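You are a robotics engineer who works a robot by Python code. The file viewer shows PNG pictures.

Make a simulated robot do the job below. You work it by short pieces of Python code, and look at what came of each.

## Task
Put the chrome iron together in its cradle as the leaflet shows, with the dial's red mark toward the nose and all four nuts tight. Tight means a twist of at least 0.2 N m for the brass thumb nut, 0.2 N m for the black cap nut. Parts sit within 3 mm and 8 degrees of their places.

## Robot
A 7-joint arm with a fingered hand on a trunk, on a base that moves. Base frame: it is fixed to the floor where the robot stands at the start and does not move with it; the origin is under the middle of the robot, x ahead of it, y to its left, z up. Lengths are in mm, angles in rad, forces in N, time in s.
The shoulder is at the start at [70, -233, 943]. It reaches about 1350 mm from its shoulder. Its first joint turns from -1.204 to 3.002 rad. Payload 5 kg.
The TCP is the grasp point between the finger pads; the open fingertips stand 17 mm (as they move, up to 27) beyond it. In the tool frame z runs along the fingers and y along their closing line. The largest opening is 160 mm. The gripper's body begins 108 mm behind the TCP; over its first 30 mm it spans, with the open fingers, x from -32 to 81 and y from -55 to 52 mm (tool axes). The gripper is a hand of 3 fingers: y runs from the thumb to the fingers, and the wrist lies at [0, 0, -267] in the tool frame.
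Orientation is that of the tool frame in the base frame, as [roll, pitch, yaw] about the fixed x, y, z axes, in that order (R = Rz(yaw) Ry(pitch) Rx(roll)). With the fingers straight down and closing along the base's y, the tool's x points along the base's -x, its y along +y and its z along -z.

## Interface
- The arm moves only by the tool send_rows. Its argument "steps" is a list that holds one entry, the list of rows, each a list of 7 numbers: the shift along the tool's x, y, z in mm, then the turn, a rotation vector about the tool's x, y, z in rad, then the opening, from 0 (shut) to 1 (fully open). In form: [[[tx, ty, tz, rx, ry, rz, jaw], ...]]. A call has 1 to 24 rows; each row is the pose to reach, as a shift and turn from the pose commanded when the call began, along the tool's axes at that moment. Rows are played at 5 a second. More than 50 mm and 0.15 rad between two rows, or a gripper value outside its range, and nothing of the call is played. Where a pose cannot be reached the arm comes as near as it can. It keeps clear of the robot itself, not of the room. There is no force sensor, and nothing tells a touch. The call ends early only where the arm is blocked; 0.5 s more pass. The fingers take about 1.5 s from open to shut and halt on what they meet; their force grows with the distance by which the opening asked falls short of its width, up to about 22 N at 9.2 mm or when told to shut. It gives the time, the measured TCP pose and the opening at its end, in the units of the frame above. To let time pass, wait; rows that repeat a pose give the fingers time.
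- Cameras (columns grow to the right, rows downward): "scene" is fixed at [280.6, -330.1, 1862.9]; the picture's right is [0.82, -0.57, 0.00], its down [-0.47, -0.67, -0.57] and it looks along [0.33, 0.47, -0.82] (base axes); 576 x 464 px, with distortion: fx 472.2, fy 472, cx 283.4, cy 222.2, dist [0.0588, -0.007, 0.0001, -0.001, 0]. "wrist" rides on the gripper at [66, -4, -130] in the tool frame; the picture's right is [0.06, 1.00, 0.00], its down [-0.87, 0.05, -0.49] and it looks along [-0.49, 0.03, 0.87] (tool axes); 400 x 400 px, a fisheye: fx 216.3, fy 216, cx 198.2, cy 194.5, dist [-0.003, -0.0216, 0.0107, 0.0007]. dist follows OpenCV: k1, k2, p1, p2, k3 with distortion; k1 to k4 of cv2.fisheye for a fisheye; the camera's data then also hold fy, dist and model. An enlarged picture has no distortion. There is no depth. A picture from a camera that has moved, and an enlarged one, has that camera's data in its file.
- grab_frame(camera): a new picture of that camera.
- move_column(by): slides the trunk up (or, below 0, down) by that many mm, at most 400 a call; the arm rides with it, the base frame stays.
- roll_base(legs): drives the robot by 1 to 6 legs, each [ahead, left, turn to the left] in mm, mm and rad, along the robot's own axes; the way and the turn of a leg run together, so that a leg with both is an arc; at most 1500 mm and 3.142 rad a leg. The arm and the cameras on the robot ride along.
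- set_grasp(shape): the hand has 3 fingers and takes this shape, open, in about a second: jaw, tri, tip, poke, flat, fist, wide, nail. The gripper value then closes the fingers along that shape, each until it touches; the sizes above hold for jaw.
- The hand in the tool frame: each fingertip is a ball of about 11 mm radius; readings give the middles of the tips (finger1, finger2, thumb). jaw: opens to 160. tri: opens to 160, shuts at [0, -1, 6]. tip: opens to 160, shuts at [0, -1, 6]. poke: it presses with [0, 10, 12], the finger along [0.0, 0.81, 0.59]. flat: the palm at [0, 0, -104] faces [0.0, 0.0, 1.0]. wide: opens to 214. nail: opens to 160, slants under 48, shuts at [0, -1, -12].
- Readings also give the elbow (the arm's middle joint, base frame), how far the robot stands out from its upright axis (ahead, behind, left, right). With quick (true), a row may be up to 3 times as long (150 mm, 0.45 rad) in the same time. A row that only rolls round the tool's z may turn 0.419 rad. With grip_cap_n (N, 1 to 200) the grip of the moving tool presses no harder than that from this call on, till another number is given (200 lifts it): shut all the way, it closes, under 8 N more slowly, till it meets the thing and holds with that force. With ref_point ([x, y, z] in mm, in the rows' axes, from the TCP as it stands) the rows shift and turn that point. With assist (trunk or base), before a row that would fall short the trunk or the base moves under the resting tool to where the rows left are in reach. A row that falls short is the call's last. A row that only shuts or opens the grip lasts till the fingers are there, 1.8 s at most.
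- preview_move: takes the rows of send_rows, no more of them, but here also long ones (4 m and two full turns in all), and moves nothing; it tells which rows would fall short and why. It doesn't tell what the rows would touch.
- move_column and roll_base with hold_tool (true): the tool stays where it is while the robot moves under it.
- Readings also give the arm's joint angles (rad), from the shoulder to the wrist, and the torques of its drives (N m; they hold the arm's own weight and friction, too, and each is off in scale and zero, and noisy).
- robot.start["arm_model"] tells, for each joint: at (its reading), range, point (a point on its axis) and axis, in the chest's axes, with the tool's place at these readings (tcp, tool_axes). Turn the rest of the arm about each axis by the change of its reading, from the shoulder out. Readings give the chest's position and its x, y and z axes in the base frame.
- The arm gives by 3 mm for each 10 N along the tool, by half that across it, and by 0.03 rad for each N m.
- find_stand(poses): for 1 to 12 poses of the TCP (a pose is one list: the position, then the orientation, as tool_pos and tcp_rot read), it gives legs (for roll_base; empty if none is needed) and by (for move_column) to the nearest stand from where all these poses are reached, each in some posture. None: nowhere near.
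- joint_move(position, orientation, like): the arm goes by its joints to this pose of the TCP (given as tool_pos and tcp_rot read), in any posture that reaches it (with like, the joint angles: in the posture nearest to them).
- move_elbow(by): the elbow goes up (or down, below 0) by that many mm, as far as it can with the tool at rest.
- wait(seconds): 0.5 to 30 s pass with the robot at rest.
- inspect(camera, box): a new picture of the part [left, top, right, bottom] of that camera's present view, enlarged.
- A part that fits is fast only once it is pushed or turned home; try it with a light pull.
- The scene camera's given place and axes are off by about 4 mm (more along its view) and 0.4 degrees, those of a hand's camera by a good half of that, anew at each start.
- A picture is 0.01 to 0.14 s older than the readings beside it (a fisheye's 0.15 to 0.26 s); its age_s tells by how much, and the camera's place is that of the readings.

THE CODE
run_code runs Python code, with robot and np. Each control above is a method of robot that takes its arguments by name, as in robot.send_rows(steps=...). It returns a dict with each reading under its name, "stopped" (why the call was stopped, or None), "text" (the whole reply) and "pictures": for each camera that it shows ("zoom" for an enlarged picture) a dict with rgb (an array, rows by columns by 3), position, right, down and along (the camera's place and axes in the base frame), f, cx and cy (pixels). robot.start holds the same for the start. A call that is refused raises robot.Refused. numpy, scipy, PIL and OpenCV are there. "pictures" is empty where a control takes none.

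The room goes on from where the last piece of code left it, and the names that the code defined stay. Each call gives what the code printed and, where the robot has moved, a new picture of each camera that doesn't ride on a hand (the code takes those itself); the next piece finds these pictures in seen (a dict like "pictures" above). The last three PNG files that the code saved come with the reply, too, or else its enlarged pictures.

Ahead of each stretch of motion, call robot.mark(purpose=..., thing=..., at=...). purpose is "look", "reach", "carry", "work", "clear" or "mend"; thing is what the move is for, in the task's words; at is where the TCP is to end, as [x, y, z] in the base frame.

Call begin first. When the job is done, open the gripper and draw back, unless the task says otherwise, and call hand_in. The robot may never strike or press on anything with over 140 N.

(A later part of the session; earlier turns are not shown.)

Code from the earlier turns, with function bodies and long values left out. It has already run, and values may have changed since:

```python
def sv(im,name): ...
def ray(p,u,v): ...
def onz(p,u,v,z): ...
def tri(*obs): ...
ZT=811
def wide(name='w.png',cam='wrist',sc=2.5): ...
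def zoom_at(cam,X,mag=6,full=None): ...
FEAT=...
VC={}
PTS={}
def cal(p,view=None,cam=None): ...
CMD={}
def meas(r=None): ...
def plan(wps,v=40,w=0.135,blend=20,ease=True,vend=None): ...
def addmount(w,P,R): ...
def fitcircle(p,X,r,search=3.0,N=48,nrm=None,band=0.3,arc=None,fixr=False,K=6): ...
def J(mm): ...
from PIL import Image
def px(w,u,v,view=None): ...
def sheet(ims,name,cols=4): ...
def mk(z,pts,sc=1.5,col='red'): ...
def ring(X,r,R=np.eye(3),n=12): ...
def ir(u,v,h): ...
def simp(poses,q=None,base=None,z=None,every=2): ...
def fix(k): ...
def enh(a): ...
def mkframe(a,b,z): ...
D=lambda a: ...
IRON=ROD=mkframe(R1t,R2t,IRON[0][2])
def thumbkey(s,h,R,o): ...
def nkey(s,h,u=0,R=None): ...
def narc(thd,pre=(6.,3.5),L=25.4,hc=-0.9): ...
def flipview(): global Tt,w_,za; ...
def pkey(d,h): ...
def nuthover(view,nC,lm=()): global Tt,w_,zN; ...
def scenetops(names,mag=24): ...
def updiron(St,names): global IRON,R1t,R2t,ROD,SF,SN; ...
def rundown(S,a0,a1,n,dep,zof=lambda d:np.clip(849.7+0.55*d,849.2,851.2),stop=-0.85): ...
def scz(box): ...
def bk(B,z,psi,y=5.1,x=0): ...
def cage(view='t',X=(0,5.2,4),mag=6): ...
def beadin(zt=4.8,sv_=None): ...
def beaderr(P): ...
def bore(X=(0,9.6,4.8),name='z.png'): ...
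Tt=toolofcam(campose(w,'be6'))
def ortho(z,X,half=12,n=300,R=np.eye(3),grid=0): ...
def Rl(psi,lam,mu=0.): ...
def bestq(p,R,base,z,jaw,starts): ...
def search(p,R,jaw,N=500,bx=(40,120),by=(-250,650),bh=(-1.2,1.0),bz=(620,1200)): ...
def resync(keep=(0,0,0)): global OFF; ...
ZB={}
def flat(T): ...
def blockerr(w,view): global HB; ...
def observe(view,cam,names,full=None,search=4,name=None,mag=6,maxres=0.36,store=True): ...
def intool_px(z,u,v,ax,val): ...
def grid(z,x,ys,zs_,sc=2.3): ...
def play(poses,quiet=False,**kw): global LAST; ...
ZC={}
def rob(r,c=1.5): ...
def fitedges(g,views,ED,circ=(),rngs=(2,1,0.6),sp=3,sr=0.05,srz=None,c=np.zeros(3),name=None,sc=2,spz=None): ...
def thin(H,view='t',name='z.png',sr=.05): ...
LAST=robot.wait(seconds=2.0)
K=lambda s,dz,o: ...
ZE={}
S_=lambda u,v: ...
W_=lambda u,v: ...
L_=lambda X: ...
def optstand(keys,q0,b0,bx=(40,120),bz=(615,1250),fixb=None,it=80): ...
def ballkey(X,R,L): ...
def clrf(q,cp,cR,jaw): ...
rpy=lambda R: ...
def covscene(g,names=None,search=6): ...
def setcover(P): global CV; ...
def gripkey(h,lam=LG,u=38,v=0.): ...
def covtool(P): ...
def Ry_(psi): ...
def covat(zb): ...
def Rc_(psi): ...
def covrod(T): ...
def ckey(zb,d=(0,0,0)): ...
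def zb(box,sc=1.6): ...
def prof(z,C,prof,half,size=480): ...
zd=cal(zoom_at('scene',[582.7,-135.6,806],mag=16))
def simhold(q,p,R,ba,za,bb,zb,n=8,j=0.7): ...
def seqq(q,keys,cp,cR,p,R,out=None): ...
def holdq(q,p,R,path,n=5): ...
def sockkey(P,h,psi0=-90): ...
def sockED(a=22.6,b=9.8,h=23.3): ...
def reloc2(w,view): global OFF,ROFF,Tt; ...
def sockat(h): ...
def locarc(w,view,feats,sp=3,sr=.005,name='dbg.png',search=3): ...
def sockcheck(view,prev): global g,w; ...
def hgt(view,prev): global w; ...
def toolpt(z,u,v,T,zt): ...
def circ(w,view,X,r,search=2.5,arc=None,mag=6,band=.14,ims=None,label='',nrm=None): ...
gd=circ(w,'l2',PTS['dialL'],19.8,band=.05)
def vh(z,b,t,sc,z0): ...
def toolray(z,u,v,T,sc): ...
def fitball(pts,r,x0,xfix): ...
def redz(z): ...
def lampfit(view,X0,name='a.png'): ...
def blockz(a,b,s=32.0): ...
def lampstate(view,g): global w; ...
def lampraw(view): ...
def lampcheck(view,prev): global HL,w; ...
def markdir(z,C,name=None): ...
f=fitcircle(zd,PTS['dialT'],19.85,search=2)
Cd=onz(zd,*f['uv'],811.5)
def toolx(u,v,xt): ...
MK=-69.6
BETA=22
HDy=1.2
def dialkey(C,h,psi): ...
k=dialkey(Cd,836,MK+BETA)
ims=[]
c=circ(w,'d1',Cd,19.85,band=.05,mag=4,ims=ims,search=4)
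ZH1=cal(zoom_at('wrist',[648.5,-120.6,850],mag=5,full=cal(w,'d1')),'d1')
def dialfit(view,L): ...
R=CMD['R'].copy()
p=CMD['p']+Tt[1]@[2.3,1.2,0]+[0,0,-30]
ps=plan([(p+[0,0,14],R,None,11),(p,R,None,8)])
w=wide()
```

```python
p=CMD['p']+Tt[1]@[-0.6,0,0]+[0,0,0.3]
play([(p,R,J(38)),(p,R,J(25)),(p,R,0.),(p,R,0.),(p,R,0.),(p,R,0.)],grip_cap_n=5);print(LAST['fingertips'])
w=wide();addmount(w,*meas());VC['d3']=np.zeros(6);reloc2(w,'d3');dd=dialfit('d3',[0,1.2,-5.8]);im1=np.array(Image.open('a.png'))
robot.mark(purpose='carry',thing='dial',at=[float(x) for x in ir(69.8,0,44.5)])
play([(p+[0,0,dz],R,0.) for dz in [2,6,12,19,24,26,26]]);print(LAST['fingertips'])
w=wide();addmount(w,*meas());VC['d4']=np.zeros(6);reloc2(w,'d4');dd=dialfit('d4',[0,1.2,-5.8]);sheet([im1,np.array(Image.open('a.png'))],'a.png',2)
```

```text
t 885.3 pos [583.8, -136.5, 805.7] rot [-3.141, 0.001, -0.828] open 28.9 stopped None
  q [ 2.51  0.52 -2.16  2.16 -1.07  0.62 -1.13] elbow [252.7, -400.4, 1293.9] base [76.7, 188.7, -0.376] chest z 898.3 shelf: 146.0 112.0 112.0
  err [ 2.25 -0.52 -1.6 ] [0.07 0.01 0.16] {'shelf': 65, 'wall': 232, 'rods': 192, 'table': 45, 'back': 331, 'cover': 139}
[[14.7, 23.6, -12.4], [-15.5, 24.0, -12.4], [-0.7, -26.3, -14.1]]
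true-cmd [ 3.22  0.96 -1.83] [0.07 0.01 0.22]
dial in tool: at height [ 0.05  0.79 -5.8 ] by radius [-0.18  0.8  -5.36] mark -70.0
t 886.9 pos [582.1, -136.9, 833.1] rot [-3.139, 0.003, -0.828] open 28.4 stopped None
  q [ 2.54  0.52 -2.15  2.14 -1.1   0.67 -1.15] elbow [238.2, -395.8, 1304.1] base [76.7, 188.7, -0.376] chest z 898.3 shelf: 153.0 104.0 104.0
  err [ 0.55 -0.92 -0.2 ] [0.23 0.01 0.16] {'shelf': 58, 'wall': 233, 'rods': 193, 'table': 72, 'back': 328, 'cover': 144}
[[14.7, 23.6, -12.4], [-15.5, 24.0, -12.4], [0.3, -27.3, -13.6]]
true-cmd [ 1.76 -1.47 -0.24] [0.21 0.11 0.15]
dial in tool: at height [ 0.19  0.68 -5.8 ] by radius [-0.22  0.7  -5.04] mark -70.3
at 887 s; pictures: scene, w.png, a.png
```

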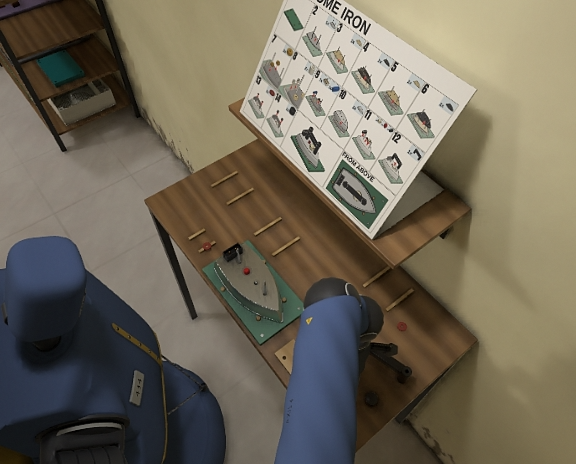

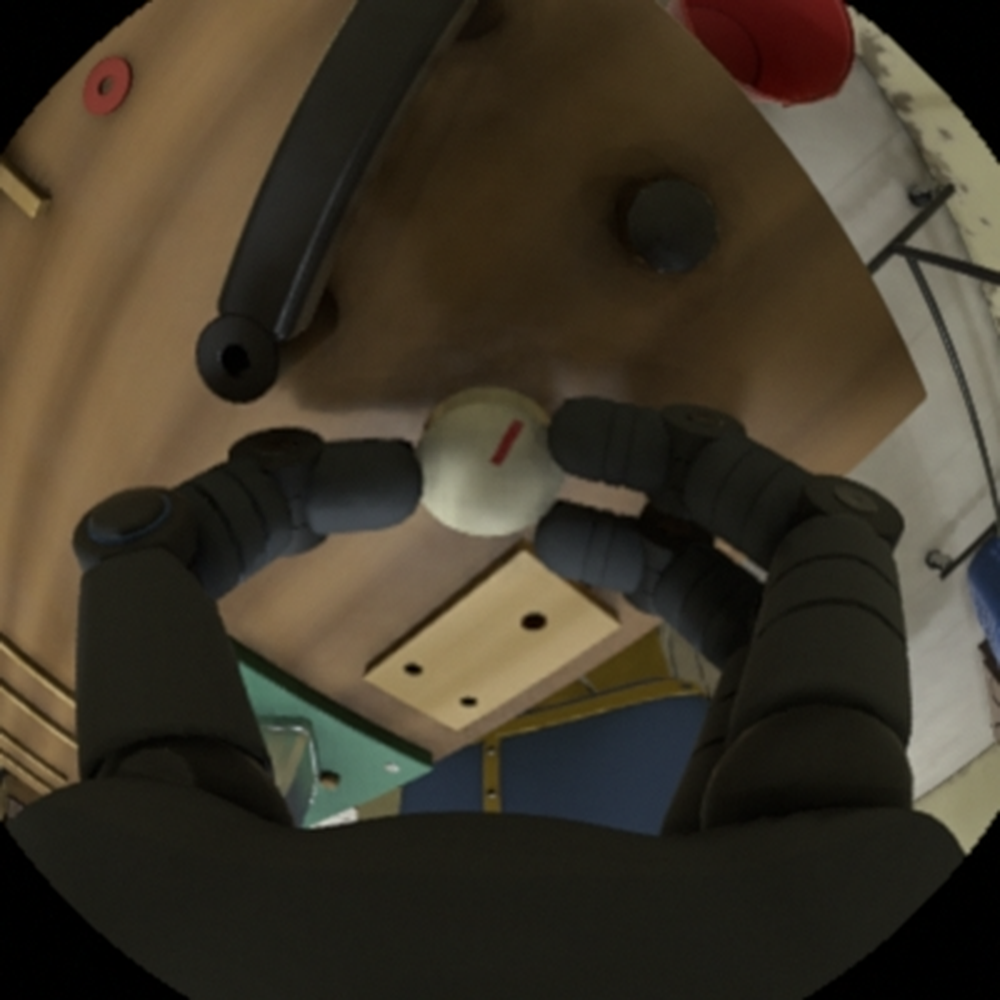

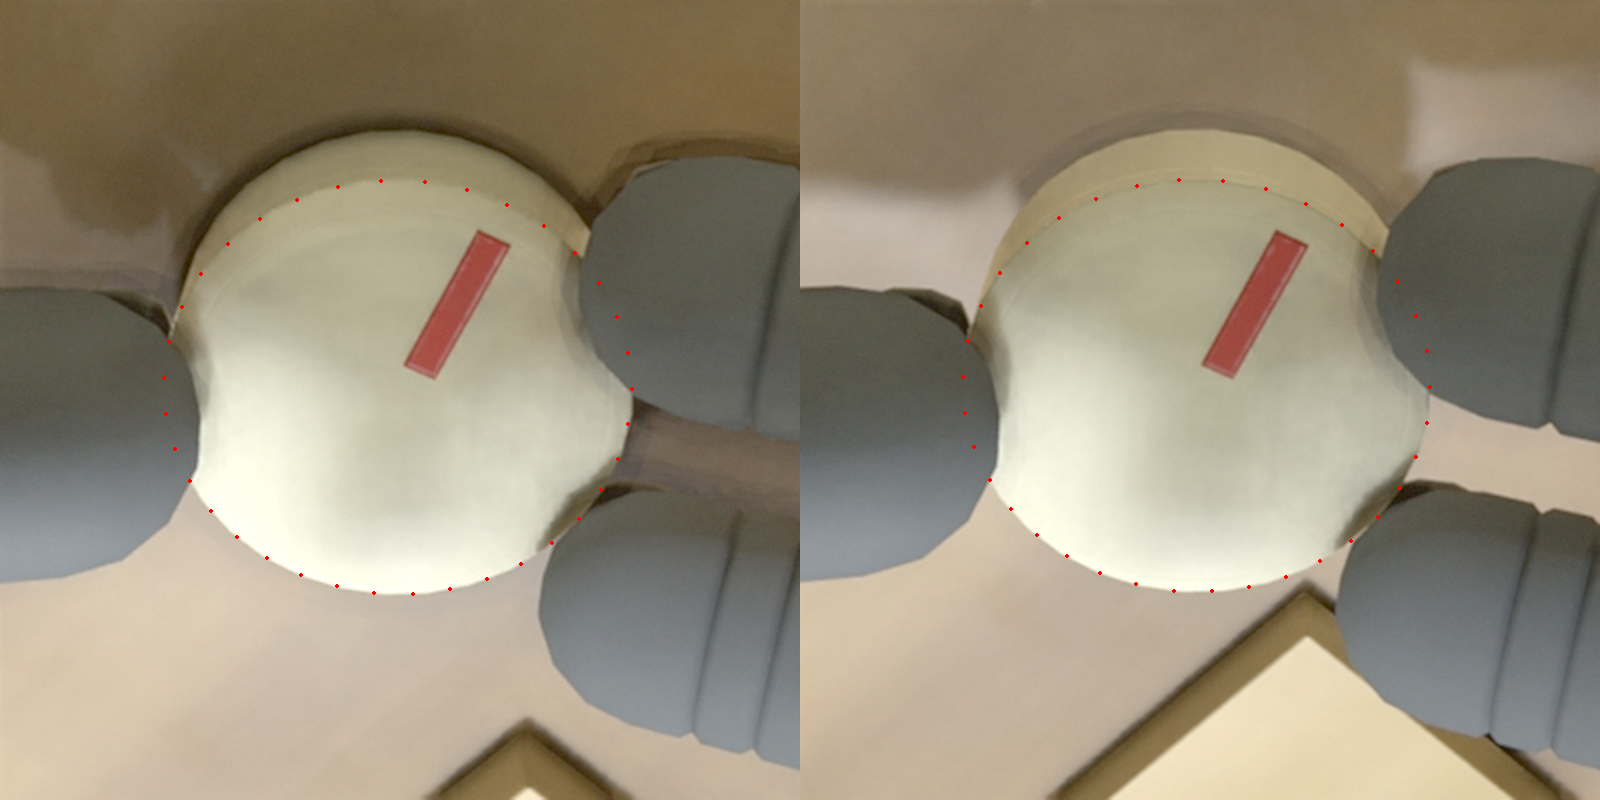

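```python
HD=np.array([-0.1,0.7,-5.3]);NOSE=np.degrees(np.arctan2(IRON[1][1,0],IRON[1][0,0]));print(NOSE)
psi=np.degrees(np.arctan2(Tt[1][1,0],Tt[1][0,0]))+NOSE-dd[2];Rg=D(psi-0.1);OFF=np.array([0.9,-1.5,0.3])
def dialtgt(h): return np.r_[PTS['shaft'][:2],857.55+11.9+h]
tgt=dialtgt(12)-Rg@HD-OFF
ps=plan([([572,-100,895],None,None,26),([550,-10,942],Rg,None,32),([tgt[0],tgt[1]-14,944],None,None,30),([tgt[0],tgt[1],926],None,None,14),(tgt,None,None,14)])
simp(ps,every=0)
for p_,R_,j in ps: print((p_+OFF).round(),end='')
play(ps+[ps[-1]]*2)
def dialcheck(view,prev):
    global w,dd
    w=wide();addmount(w,*meas());VC[view]=np.r_[0,0,0,VC[prev][3:]]
    locarc(w,view,dict(R2=None,R1=None,spF=None,spN=None),search=2.0,sp=2,sr=.003)
    dd=dialfit(view,HD);e=dd[0]-dialtgt(0);print('off seat',e,'by radius',dd[1]-dialtgt(0),'mark - nose',dd[2]-NOSE);return e
e=dialcheck('d5','l14')
```

```text
-87.53264355757356
worst {'shelf': 55, 'wall': 237, 'rods': 25, 'table': 82, 'back': 324, 'cover': 56, 'm': 33}
[ 581. -131.  845.][ 577. -118.  866.][ 574. -106.  888.][569. -84. 905.][562. -57. 919.][555. -30. 933.][549.  -2. 942.][545.  27. 943.][540.  55. 943.][536.  84. 944.][531. 112. 944.][530. 124. 935.][530. 131. 924.][530. 131. 910.][530. 131. 897.][530. 131. 883.][530. 131. 876.]t 890.8 pos [532.4, 131.7, 876.1] rot [3.139, 0.008, -1.127] open 28.3 stopped None
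  q [ 2.52  0.22 -1.76  2.15 -1.    0.78 -0.31] elbow [325.9, -252.3, 1347.8] base [76.7, 188.7, -0.376] chest z 900.2 shelf: 212.0 134.0 134.0
  err [ 2.89 -1.05  0.25] [0.35 0.33 0.24] {'shelf': 87, 'wall': 261, 'rods': 37, 'table': 117, 'back': 357, 'cover': 61}
loc ['R2', 'R1', 'spF', 'spN'] res [0.1 0.2 3.1 9.7] corr [-1.58 -1.15 -0.84] [-0.07 -0.15 -0.41] sd [0.33 0.25 0.32]
true-cmd [ 1.97 -1.68 -0.13] [ 0.37  0.15 -0.09]
dial in tool: at height [ 0.07  0.21 -5.3 ] by radius [ 0.61  0.19 -6.31] mark -87.6
off seat [ 1.6  -0.16 11.57] by radius [ 1.85 -0.65 12.58] mark - nose -0.04144753996799011
at 891 s; pictures: scene, w.png, dbg.png, a.png
```

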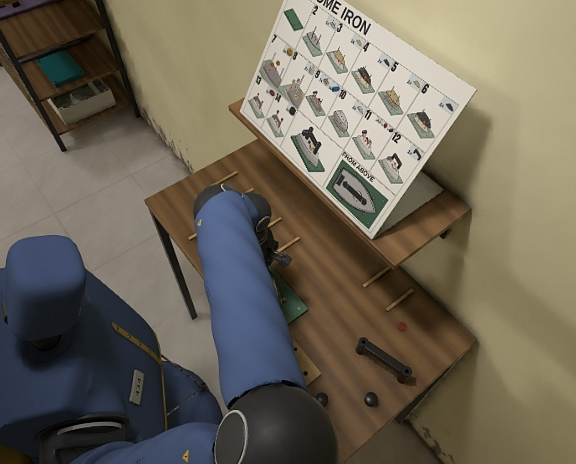

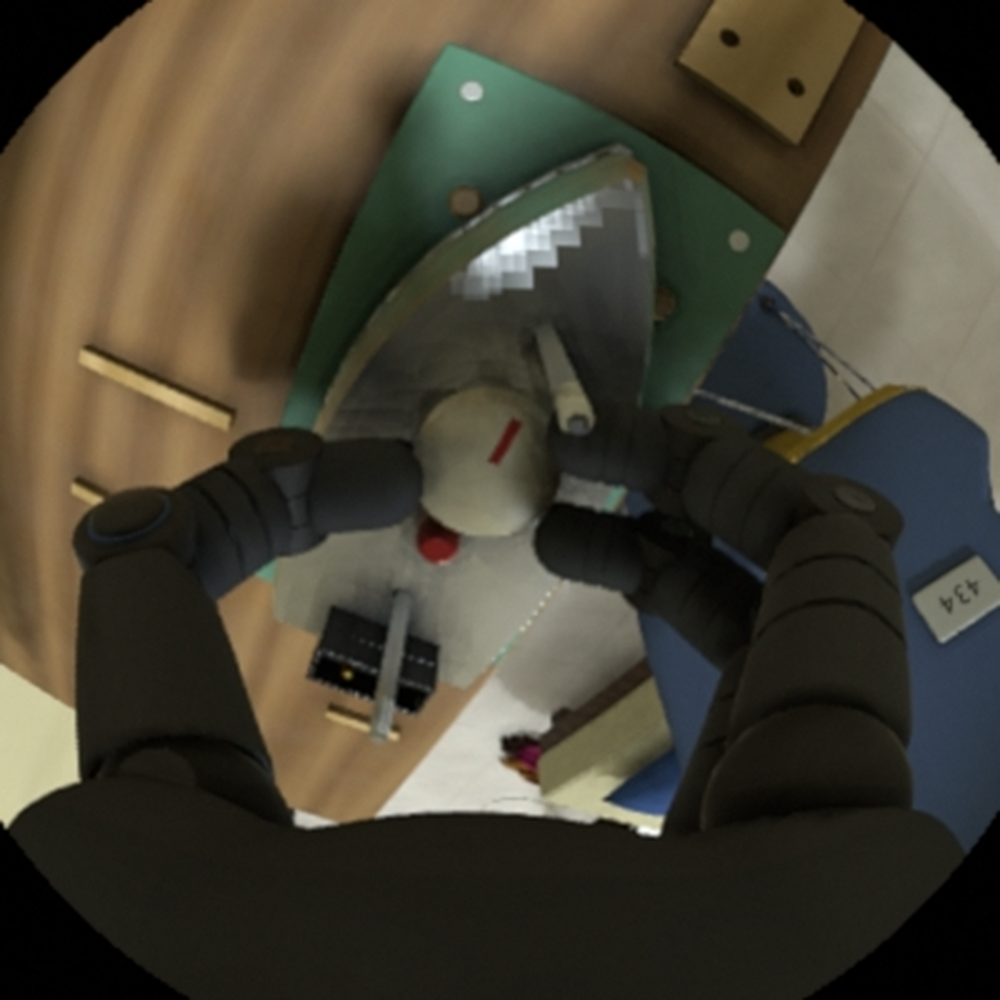

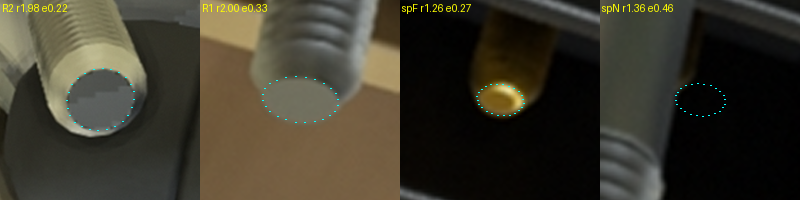

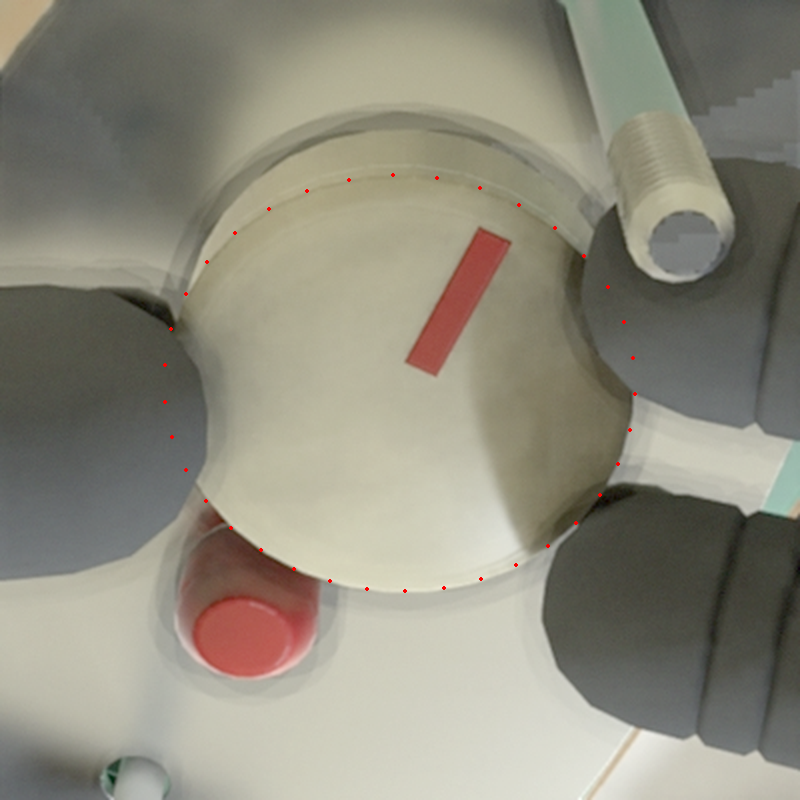

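```python
def dialcheck(view,prev):
    global w,dd
    w=wide();addmount(w,*meas());VC[view]=np.r_[0,0,0,VC[prev][3:]]
    locarc(w,view,dict(R2=None,R1=None,spF=None,lampP=None),search=2.0,sp=2,sr=.003)
    dd=dialfit(view,HD);e=dd[0]-dialtgt(0);print('off seat',e,'by radius',dd[1]-dialtgt(0),'by hand',Tt[0]+Tt[1]@[0,0.4,-5.3]-dialtgt(0),'mark - nose',dd[2]-NOSE,LAST['joint torques']);return e
R=CMD['R'].copy();p=CMD['p']+[-0.7,0.1,0]
play([(p+[0,0,-dz],R,0.) for dz in [1,2.5,3.8,3.8,3.8]])
e=dialcheck('d6','d5')
```

```text
t 891.9 pos [530.6, 130.1, 873.2] rot [3.139, 0.009, -1.127] open 28.3 stopped None
  q [ 2.52  0.22 -1.76  2.16 -1.    0.77 -0.31] elbow [326.3, -255.5, 1347.8] base [76.7, 188.7, -0.376] chest z 900.2 shelf: 212.0 135.0 135.0
  err [ 1.79 -2.75  1.15] [0.4  0.35 0.24] {'shelf': 89, 'wall': 263, 'rods': 38, 'table': 113, 'back': 358, 'cover': 57}
loc ['R2', 'R1', 'spF', 'lampP'] res [0.1 0.9 0.8 0.3] corr [-0.93 -1.66  0.2 ] [ 0.09  0.39 -0.28] sd [0.16 0.17 0.27]
true-cmd [ 0.82 -2.6   0.31] [ 0.38  0.66 -0.03]
dial in tool: at height [ 0.07  0.2  -5.31] by radius [ 0.79  0.18 -6.66] mark -87.5
off seat [-0.2  -0.98  8.21] by radius [ 0.15 -1.63  9.56] by hand [-0.41 -1.    8.21] mark - nose 0.012729134722547997 [32.24, 6.86, 12.1, -13.78, 0.03, -0.03, -0.2]
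at 892 s; pictures: scene, w.png, dbg.png, a.png
```

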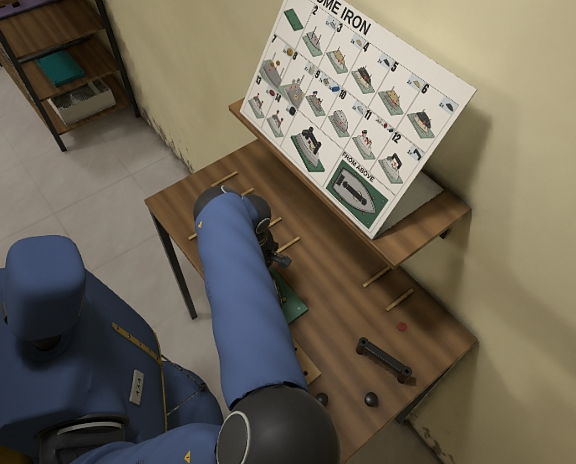

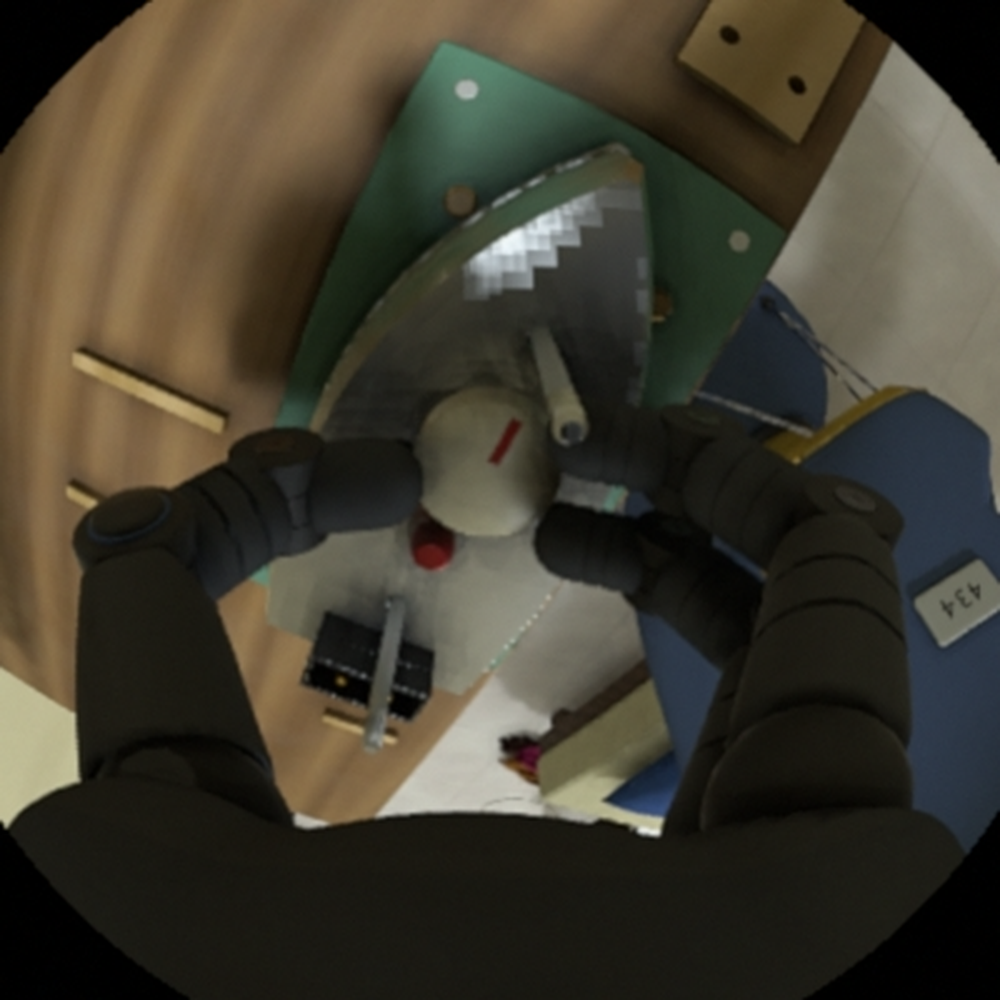

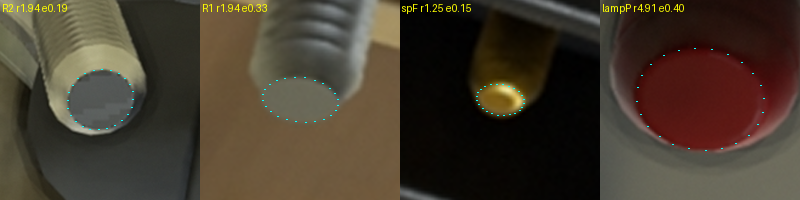

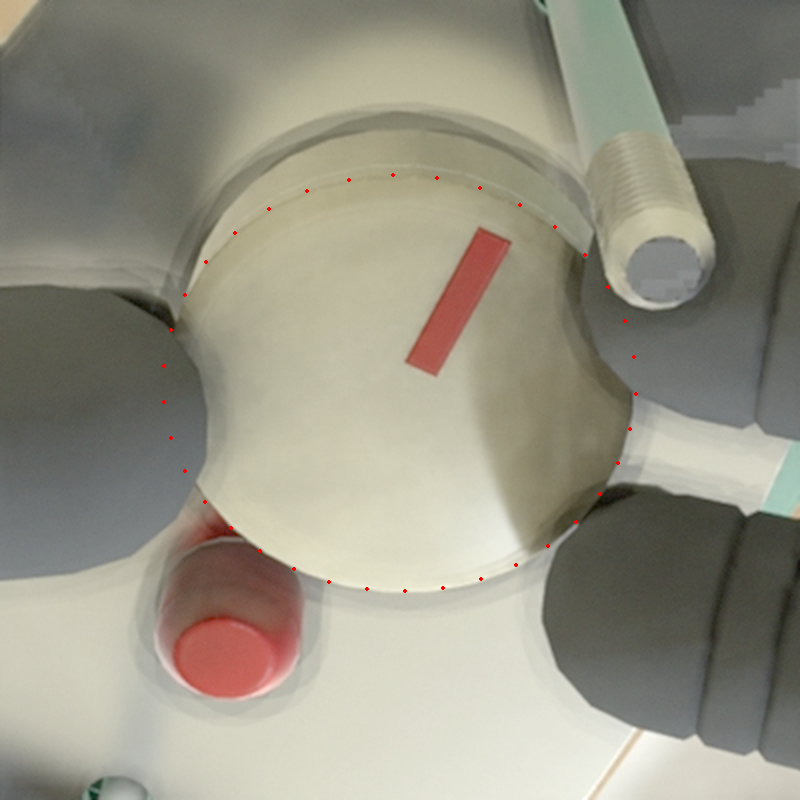

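```python
p=CMD['p']+[0.1,0.7,0]
play([(p+[0,0,-dz],R,0.) for dz in [0.3,1.3,2.6,4,4,4]])
e=dialcheck('d7','d6')
```

```text
t 893.2 pos [530.2, 130.5, 867.7] rot [3.139, 0.009, -1.127] open 28.3 stopped None
  q [ 2.51  0.22 -1.76  2.16 -1.    0.76 -0.3 ] elbow [327.4, -255.9, 1344.7] base [76.7, 188.7, -0.376] chest z 900.2 shelf: 210.0 135.0 135.0
  err [ 1.29 -3.05 -0.35] [0.4  0.35 0.24] {'shelf': 88, 'wall': 262, 'rods': 36, 'table': 110, 'back': 359, 'cover': 54}
loc ['R2', 'R1', 'spF', 'lampP'] res [0.1 1.1 1.1 0.3] corr [-1.17  0.07 -0.95] [-0.02  0.3  -0.23] sd [0.17 0.16 0.27]
true-cmd [ 0.83 -2.14  0.31] [ 0.36  0.63 -0.02]
dial in tool: at height [-0.    0.26 -5.3 ] by radius [ 0.19  0.25 -5.67] mark -87.5
off seat [-0.17  0.23  4.22] by radius [-0.08  0.05  4.58] by hand [-0.3   0.17  4.22] mark - nose 0.007066427201564807 [32.12, 6.05, 12.03, -13.28, 0.01, 0.04, -0.16]
at 893 s; pictures: scene, w.png, dbg.png, a.png
```

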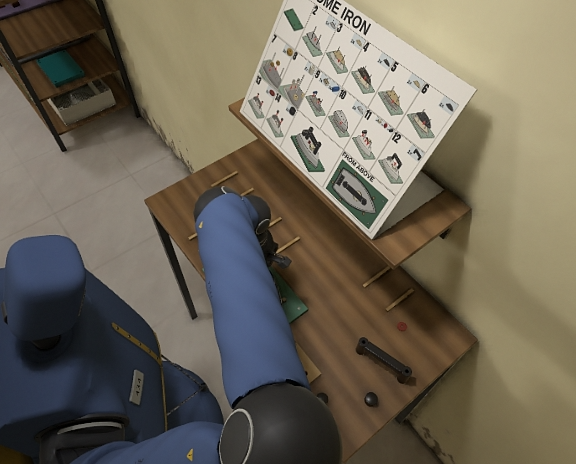

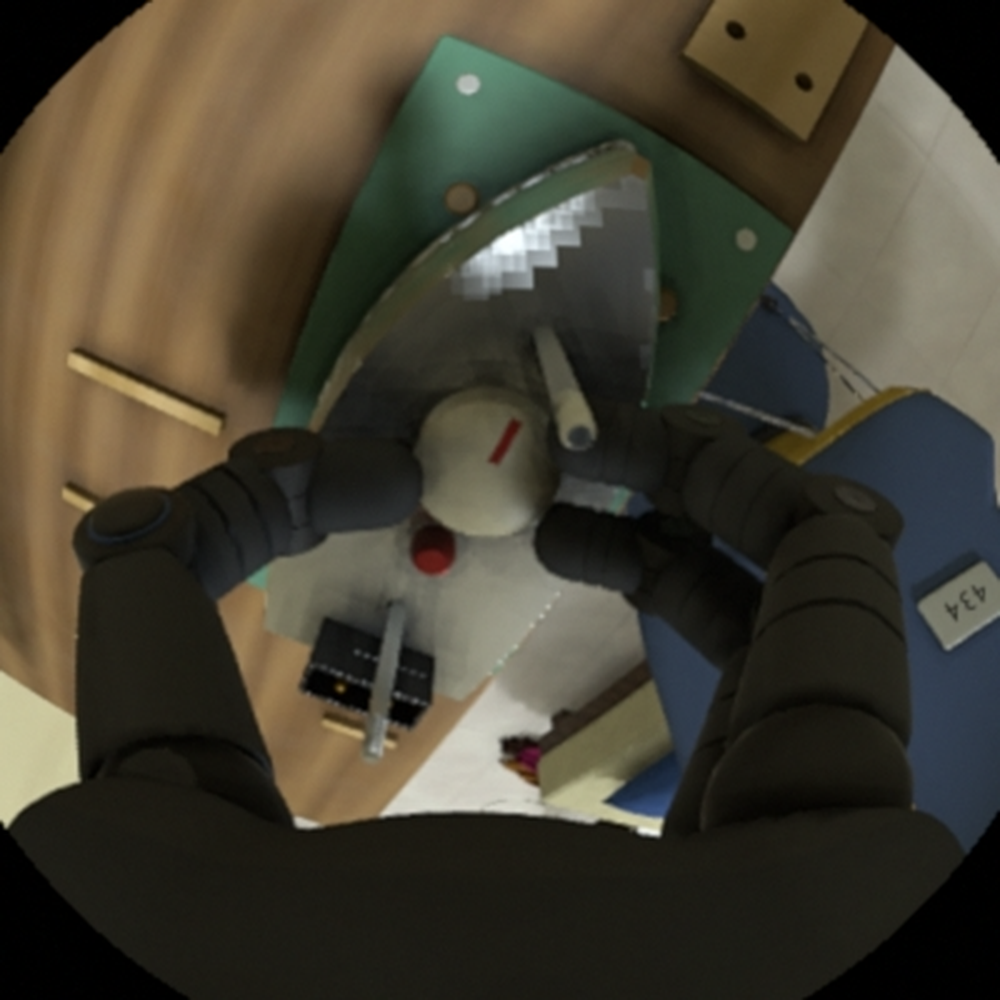

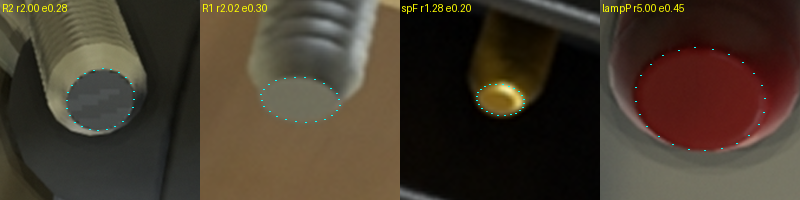

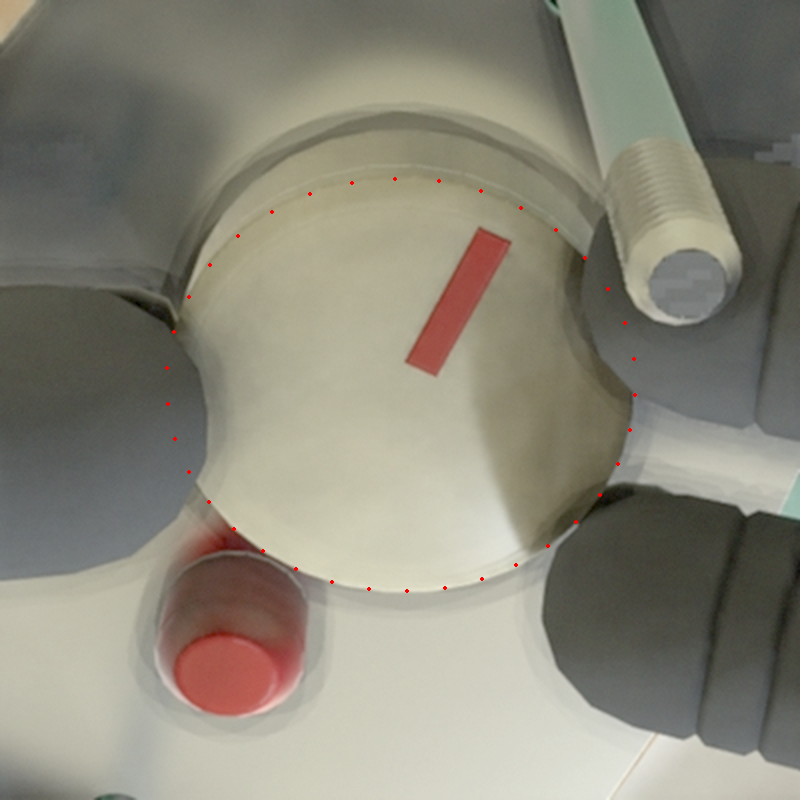

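```python
p=CMD['p'].copy()
play([(p+[0,0,-dz],R,0.) for dz in [1.3,2.8,4.2,5.2,5.2,5.2]])
e=dialcheck('d8','d7')
```

```text
t 894.6 pos [529.7, 132.8, 865.0] rot [3.141, 0.008, -1.127] open 28.8 stopped None
  q [ 2.51  0.22 -1.76  2.17 -0.99  0.75 -0.3 ] elbow [335.2, -253.4, 1341.3] base [76.7, 188.7, -0.376] chest z 900.3 shelf: 208.0 135.0 135.0
  err [ 0.79 -0.75  2.15] [0.4  0.23 0.24] {'shelf': 89, 'wall': 262, 'rods': 36, 'table': 105, 'back': 360, 'cover': 50}
loc ['R2', 'R1', 'spF', 'lampP'] res [0.2 0.7 0.6 0.2] corr [-1.62 -0.36 -1.33] [ 0.08  0.03 -0.32] sd [0.15 0.14 0.26]
true-cmd [ 1.35 -1.18  0.69] [ 0.52  0.25 -0.07]
dial in tool: at height [-0.17  0.59 -5.3 ] by radius [-0.17  0.59 -5.29] mark -87.8
off seat [-0.05  1.19 -0.61] by radius [-0.05  1.19 -0.61] by hand [ 0.19  1.11 -0.61] mark - nose -0.28417909381508366 [31.64, 4.62, 12.25, -12.13, 0.46, 0.14, -0.15]
at 895 s; pictures: scene, w.png, dbg.png, a.png
```

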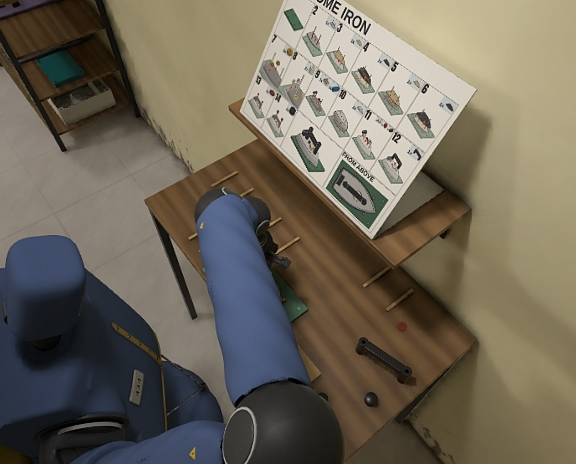

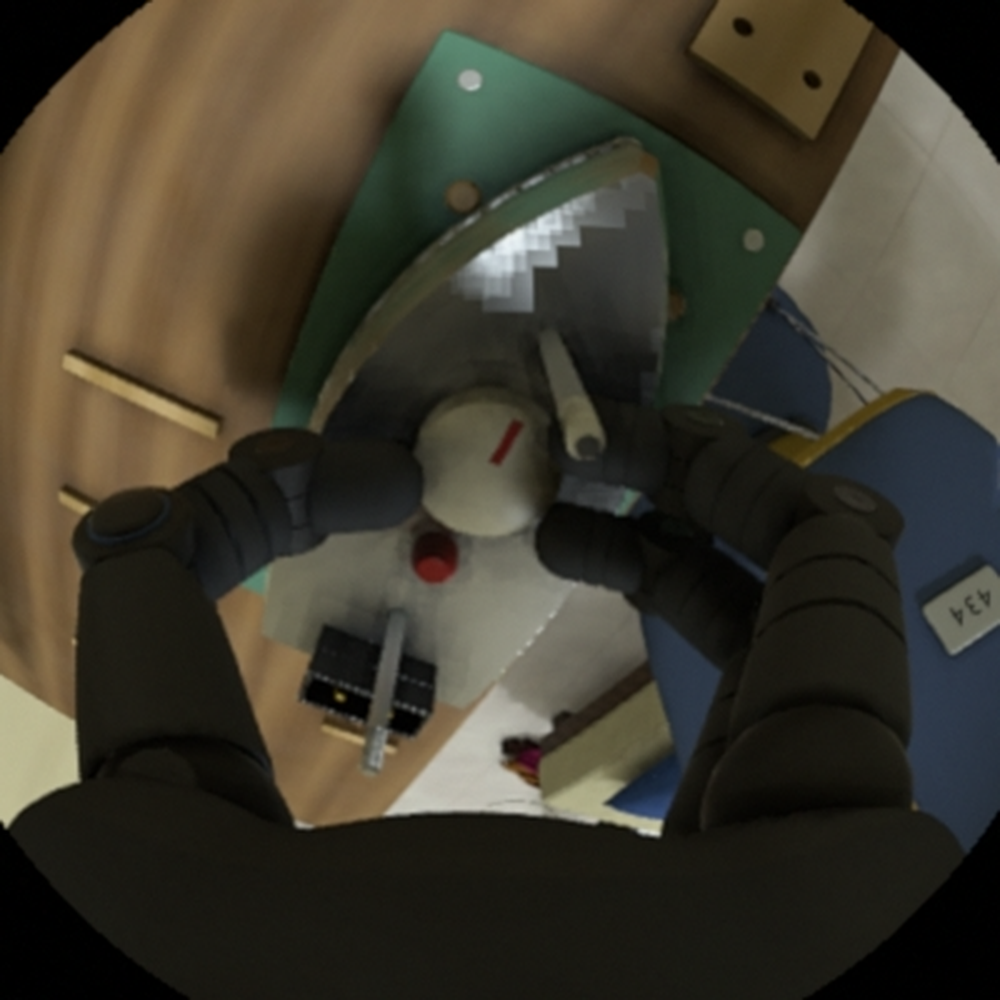

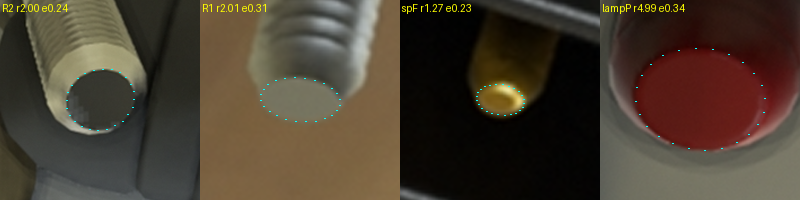

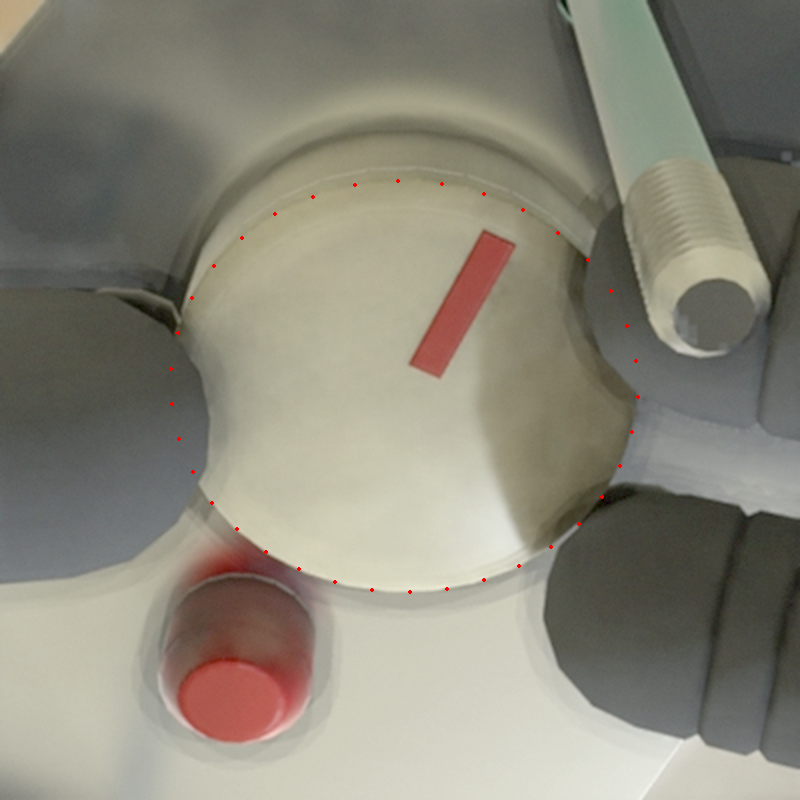

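```python
p=CMD['p']+[0,-0.5,1.0]
robot.mark(purpose='clear',thing='dial',at=[float(p[0]),float(p[1]),940.])
play([(p,R,0.),(p,R,J(28)),(p,R,J(34)),(p,R,J(41)),(p+[0,0,2],R,J(42))],quiet=True,grip_cap_n=200)
ps=plan([(p+[0,0,20],R,J(42),10),(p+[0,0,74],R,J(42),24)]);play(ps+[ps[-1]]*2)
w=wide();addmount(w,*meas());VC['d9']=np.zeros(6)
locarc(w,'d9',dict(R2=None,R1=None,spF=None,lampP=None),search=2.5,sp=2,sr=.003)
dd=dialfit('d9',Tt[1].T@(dialtgt(0)-Tt[0]));print(dd[0]-dialtgt(0),dd[1]-dialtgt(0),dd[2]-NOSE)
PTS['dialP']=dd[0].copy();FEAT['dialP']=(dd[0].copy(),19.83)
zh=cal(zoom_at('scene',[665,-171,830],mag=7));
sheet([enh(zh['rgb']),enh(ZB['foot']['rgb']),enh(ZC['foot']['rgb']),enh(ZC['foot2']['rgb']),enh(ZE['foot']['rgb']),enh(ZH1['rgb'])],'b.png',3)
```

```text
t 898.2 pos [528.6, 130.9, 936.2] rot [3.139, 0.009, -1.127] open 40.7 stopped None
  q [ 2.59  0.24 -1.74  2.09 -1.04  0.89 -0.38] elbow [291.1, -254.1, 1368.1] base [76.7, 188.7, -0.376] chest z 900.3 shelf: 243.0 150.0 136.0
  err [-0.31 -2.15 -1.65] [0.4  0.35 0.24] {'shelf': 98, 'wall': 263, 'rods': 74, 'table': 177, 'back': 347, 'cover': 120}
loc ['R2', 'R1', 'spF', 'lampP'] res [0.3 0.9 1.3 0.2] corr [-1.61 -1.05 -1.35] [ 0.41 -0.1  -0.39] sd [0.27 0.38 0.3 ]
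true-cmd [-0.2  -1.46 -2.56] [ 0.77  0.26 -0.14]
dial in tool: at height [ 1.14 -1.1  65.83] by radius [ 0.87 -1.1  66.63] mark -87.5
[0.16 0.87 0.  ] [ 0.04  1.12 -0.79] -0.004446396521075258
at 898 s; pictures: scene, dbg.png, a.png, b.png
```

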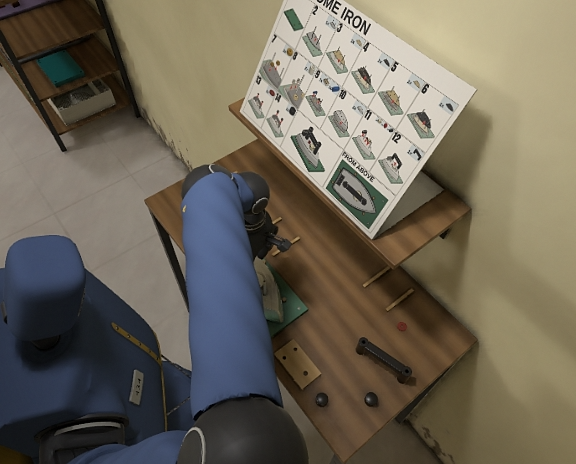

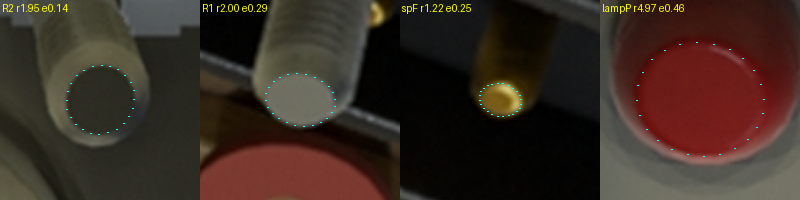

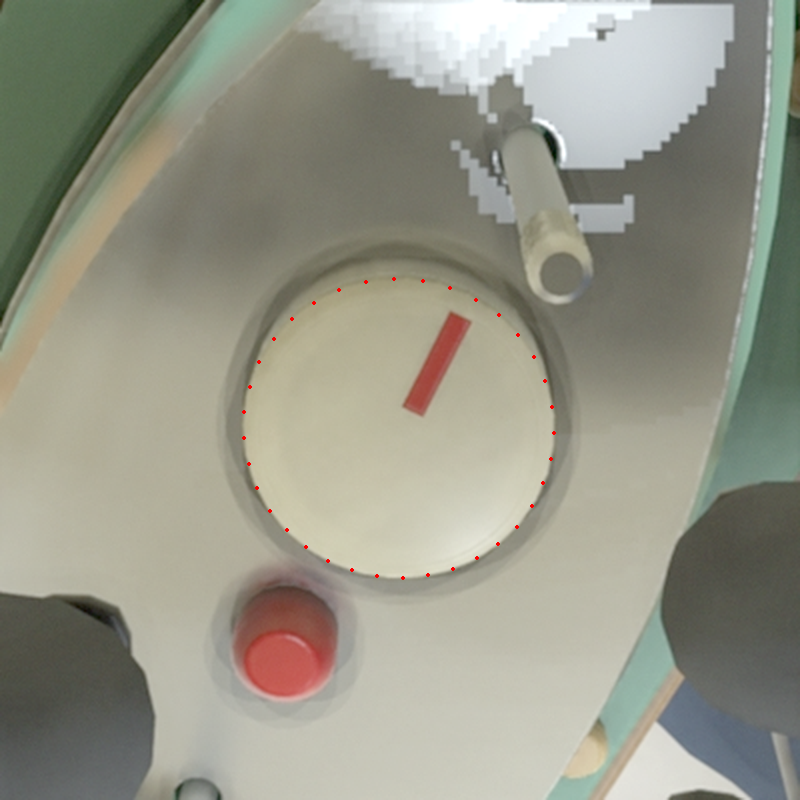

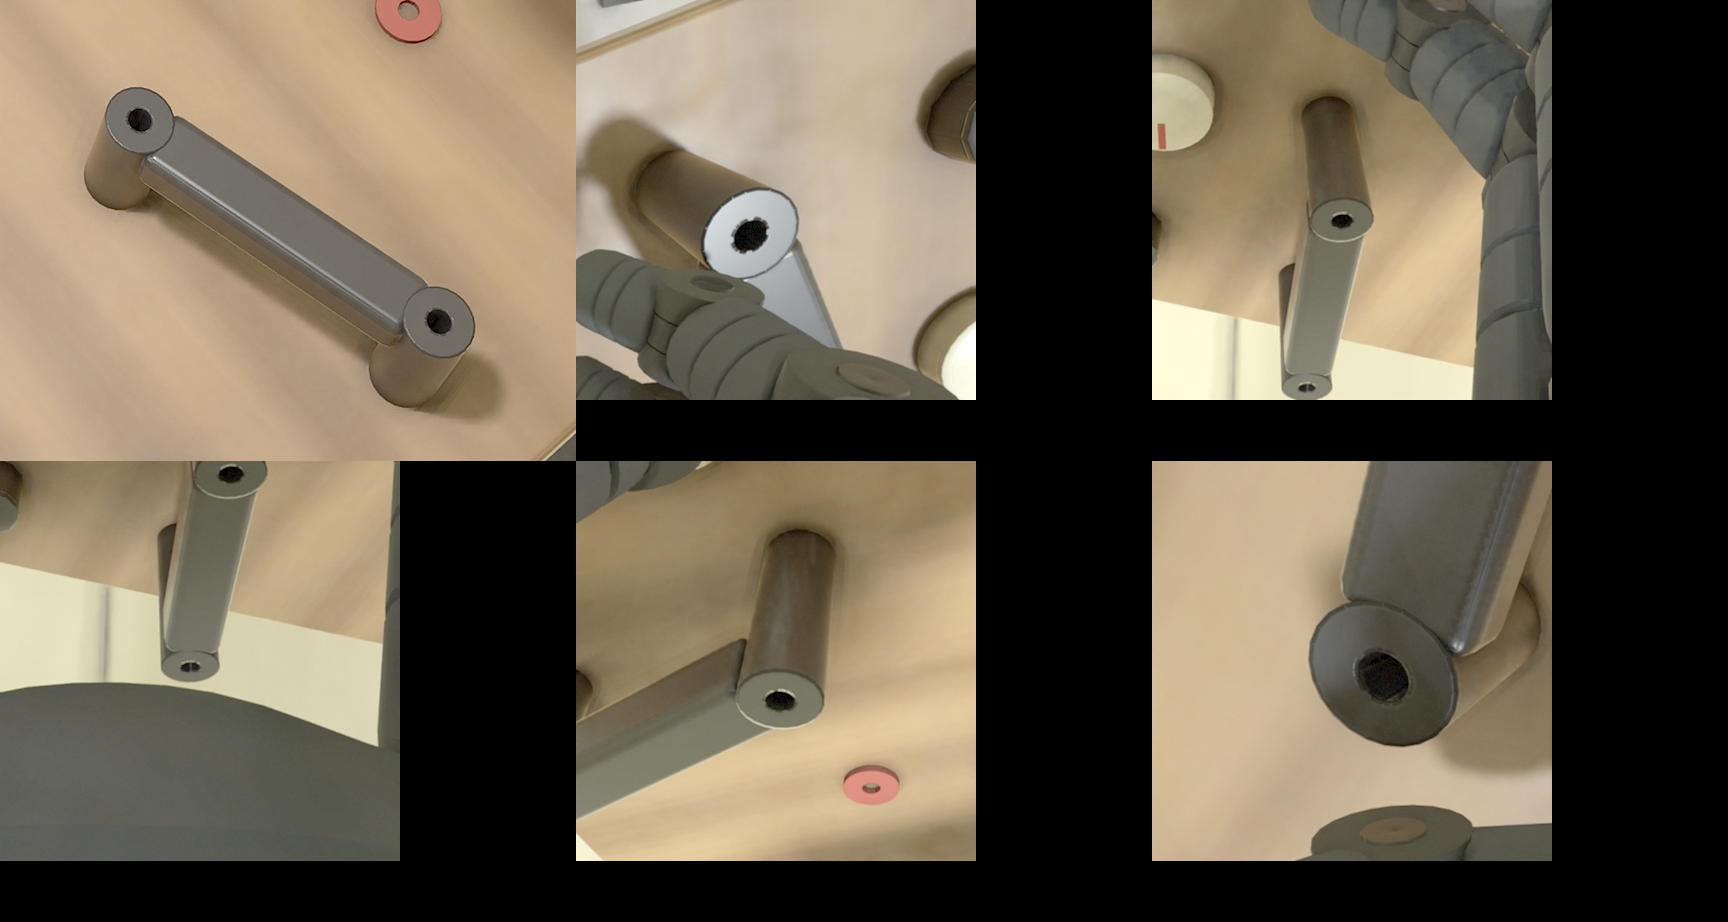

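```python
zh1=cal(zoom_at('scene',[648.5,-120.6,852],mag=18));zh2=cal(zoom_at('scene',[681.5,-220.8,852],mag=18))
def trifit(zs_,X,r,search=4):
    X=np.array(X,float)
    for it in range(2):
        ob=[];rr=[]
        for z in zs_:
            f=fitcircle(z,X,r,search=search if it==0 else 1.5,band=.08);ob.append((z,*f['uv']));rr.append(round(f['r'],2))
        X,e=tri(*ob)
    print(X,e,rr);return X
F1=trifit([zh1,ZC['foot'],ZE['foot'],ZH1],[648.5,-120.6,852],11)
F2=trifit([zh2,ZB['foot']],[681.5,-220.8,852],11)
print(np.linalg.norm((F1-F2)[:2]),np.degrees(np.arctan2(*(F2-F1)[1::-1])))
HH=(F1[2]+F2[2])/2-ZT;HP=mkframe(F1,F2,ZT);print(HH,HP)
pts=[HP[0]+HP[1]@[u,v,h] for u in (11,30,52,75,94) for v,h in [(-9,HH-1),(9,HH-1),(-9,HH-15)]]
sheet([mk(dict(z,rgb=enh(z['rgb'])),pts+ring(F1,11)+ring(F1-[0,0,HH],11),sc) for z,sc in [(zh,1.5),(ZE['foot'],1.7)]],'a.png',2)
```

```text
[ 648.8  -121.25  850.54] [0.74, 1.26, 1.1, 0.91] [np.float64(10.73), np.float64(10.99), np.float64(10.95), np.float64(10.98)]
[ 681.33 -221.4   851.92] [0.06, 0.06] [np.float64(10.71), np.float64(10.27)]
105.30185543366127 -72.00414979387118
51.613888342196105 (array([ 648.8 , -121.25,  799.62]), array([[ 0.31,  0.95,  0.  ],
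       [-0.95,  0.31,  0.  ],
       [ 0.  , -0.  ,  1.  ]]))
at 898 s; pictures: a.png
```

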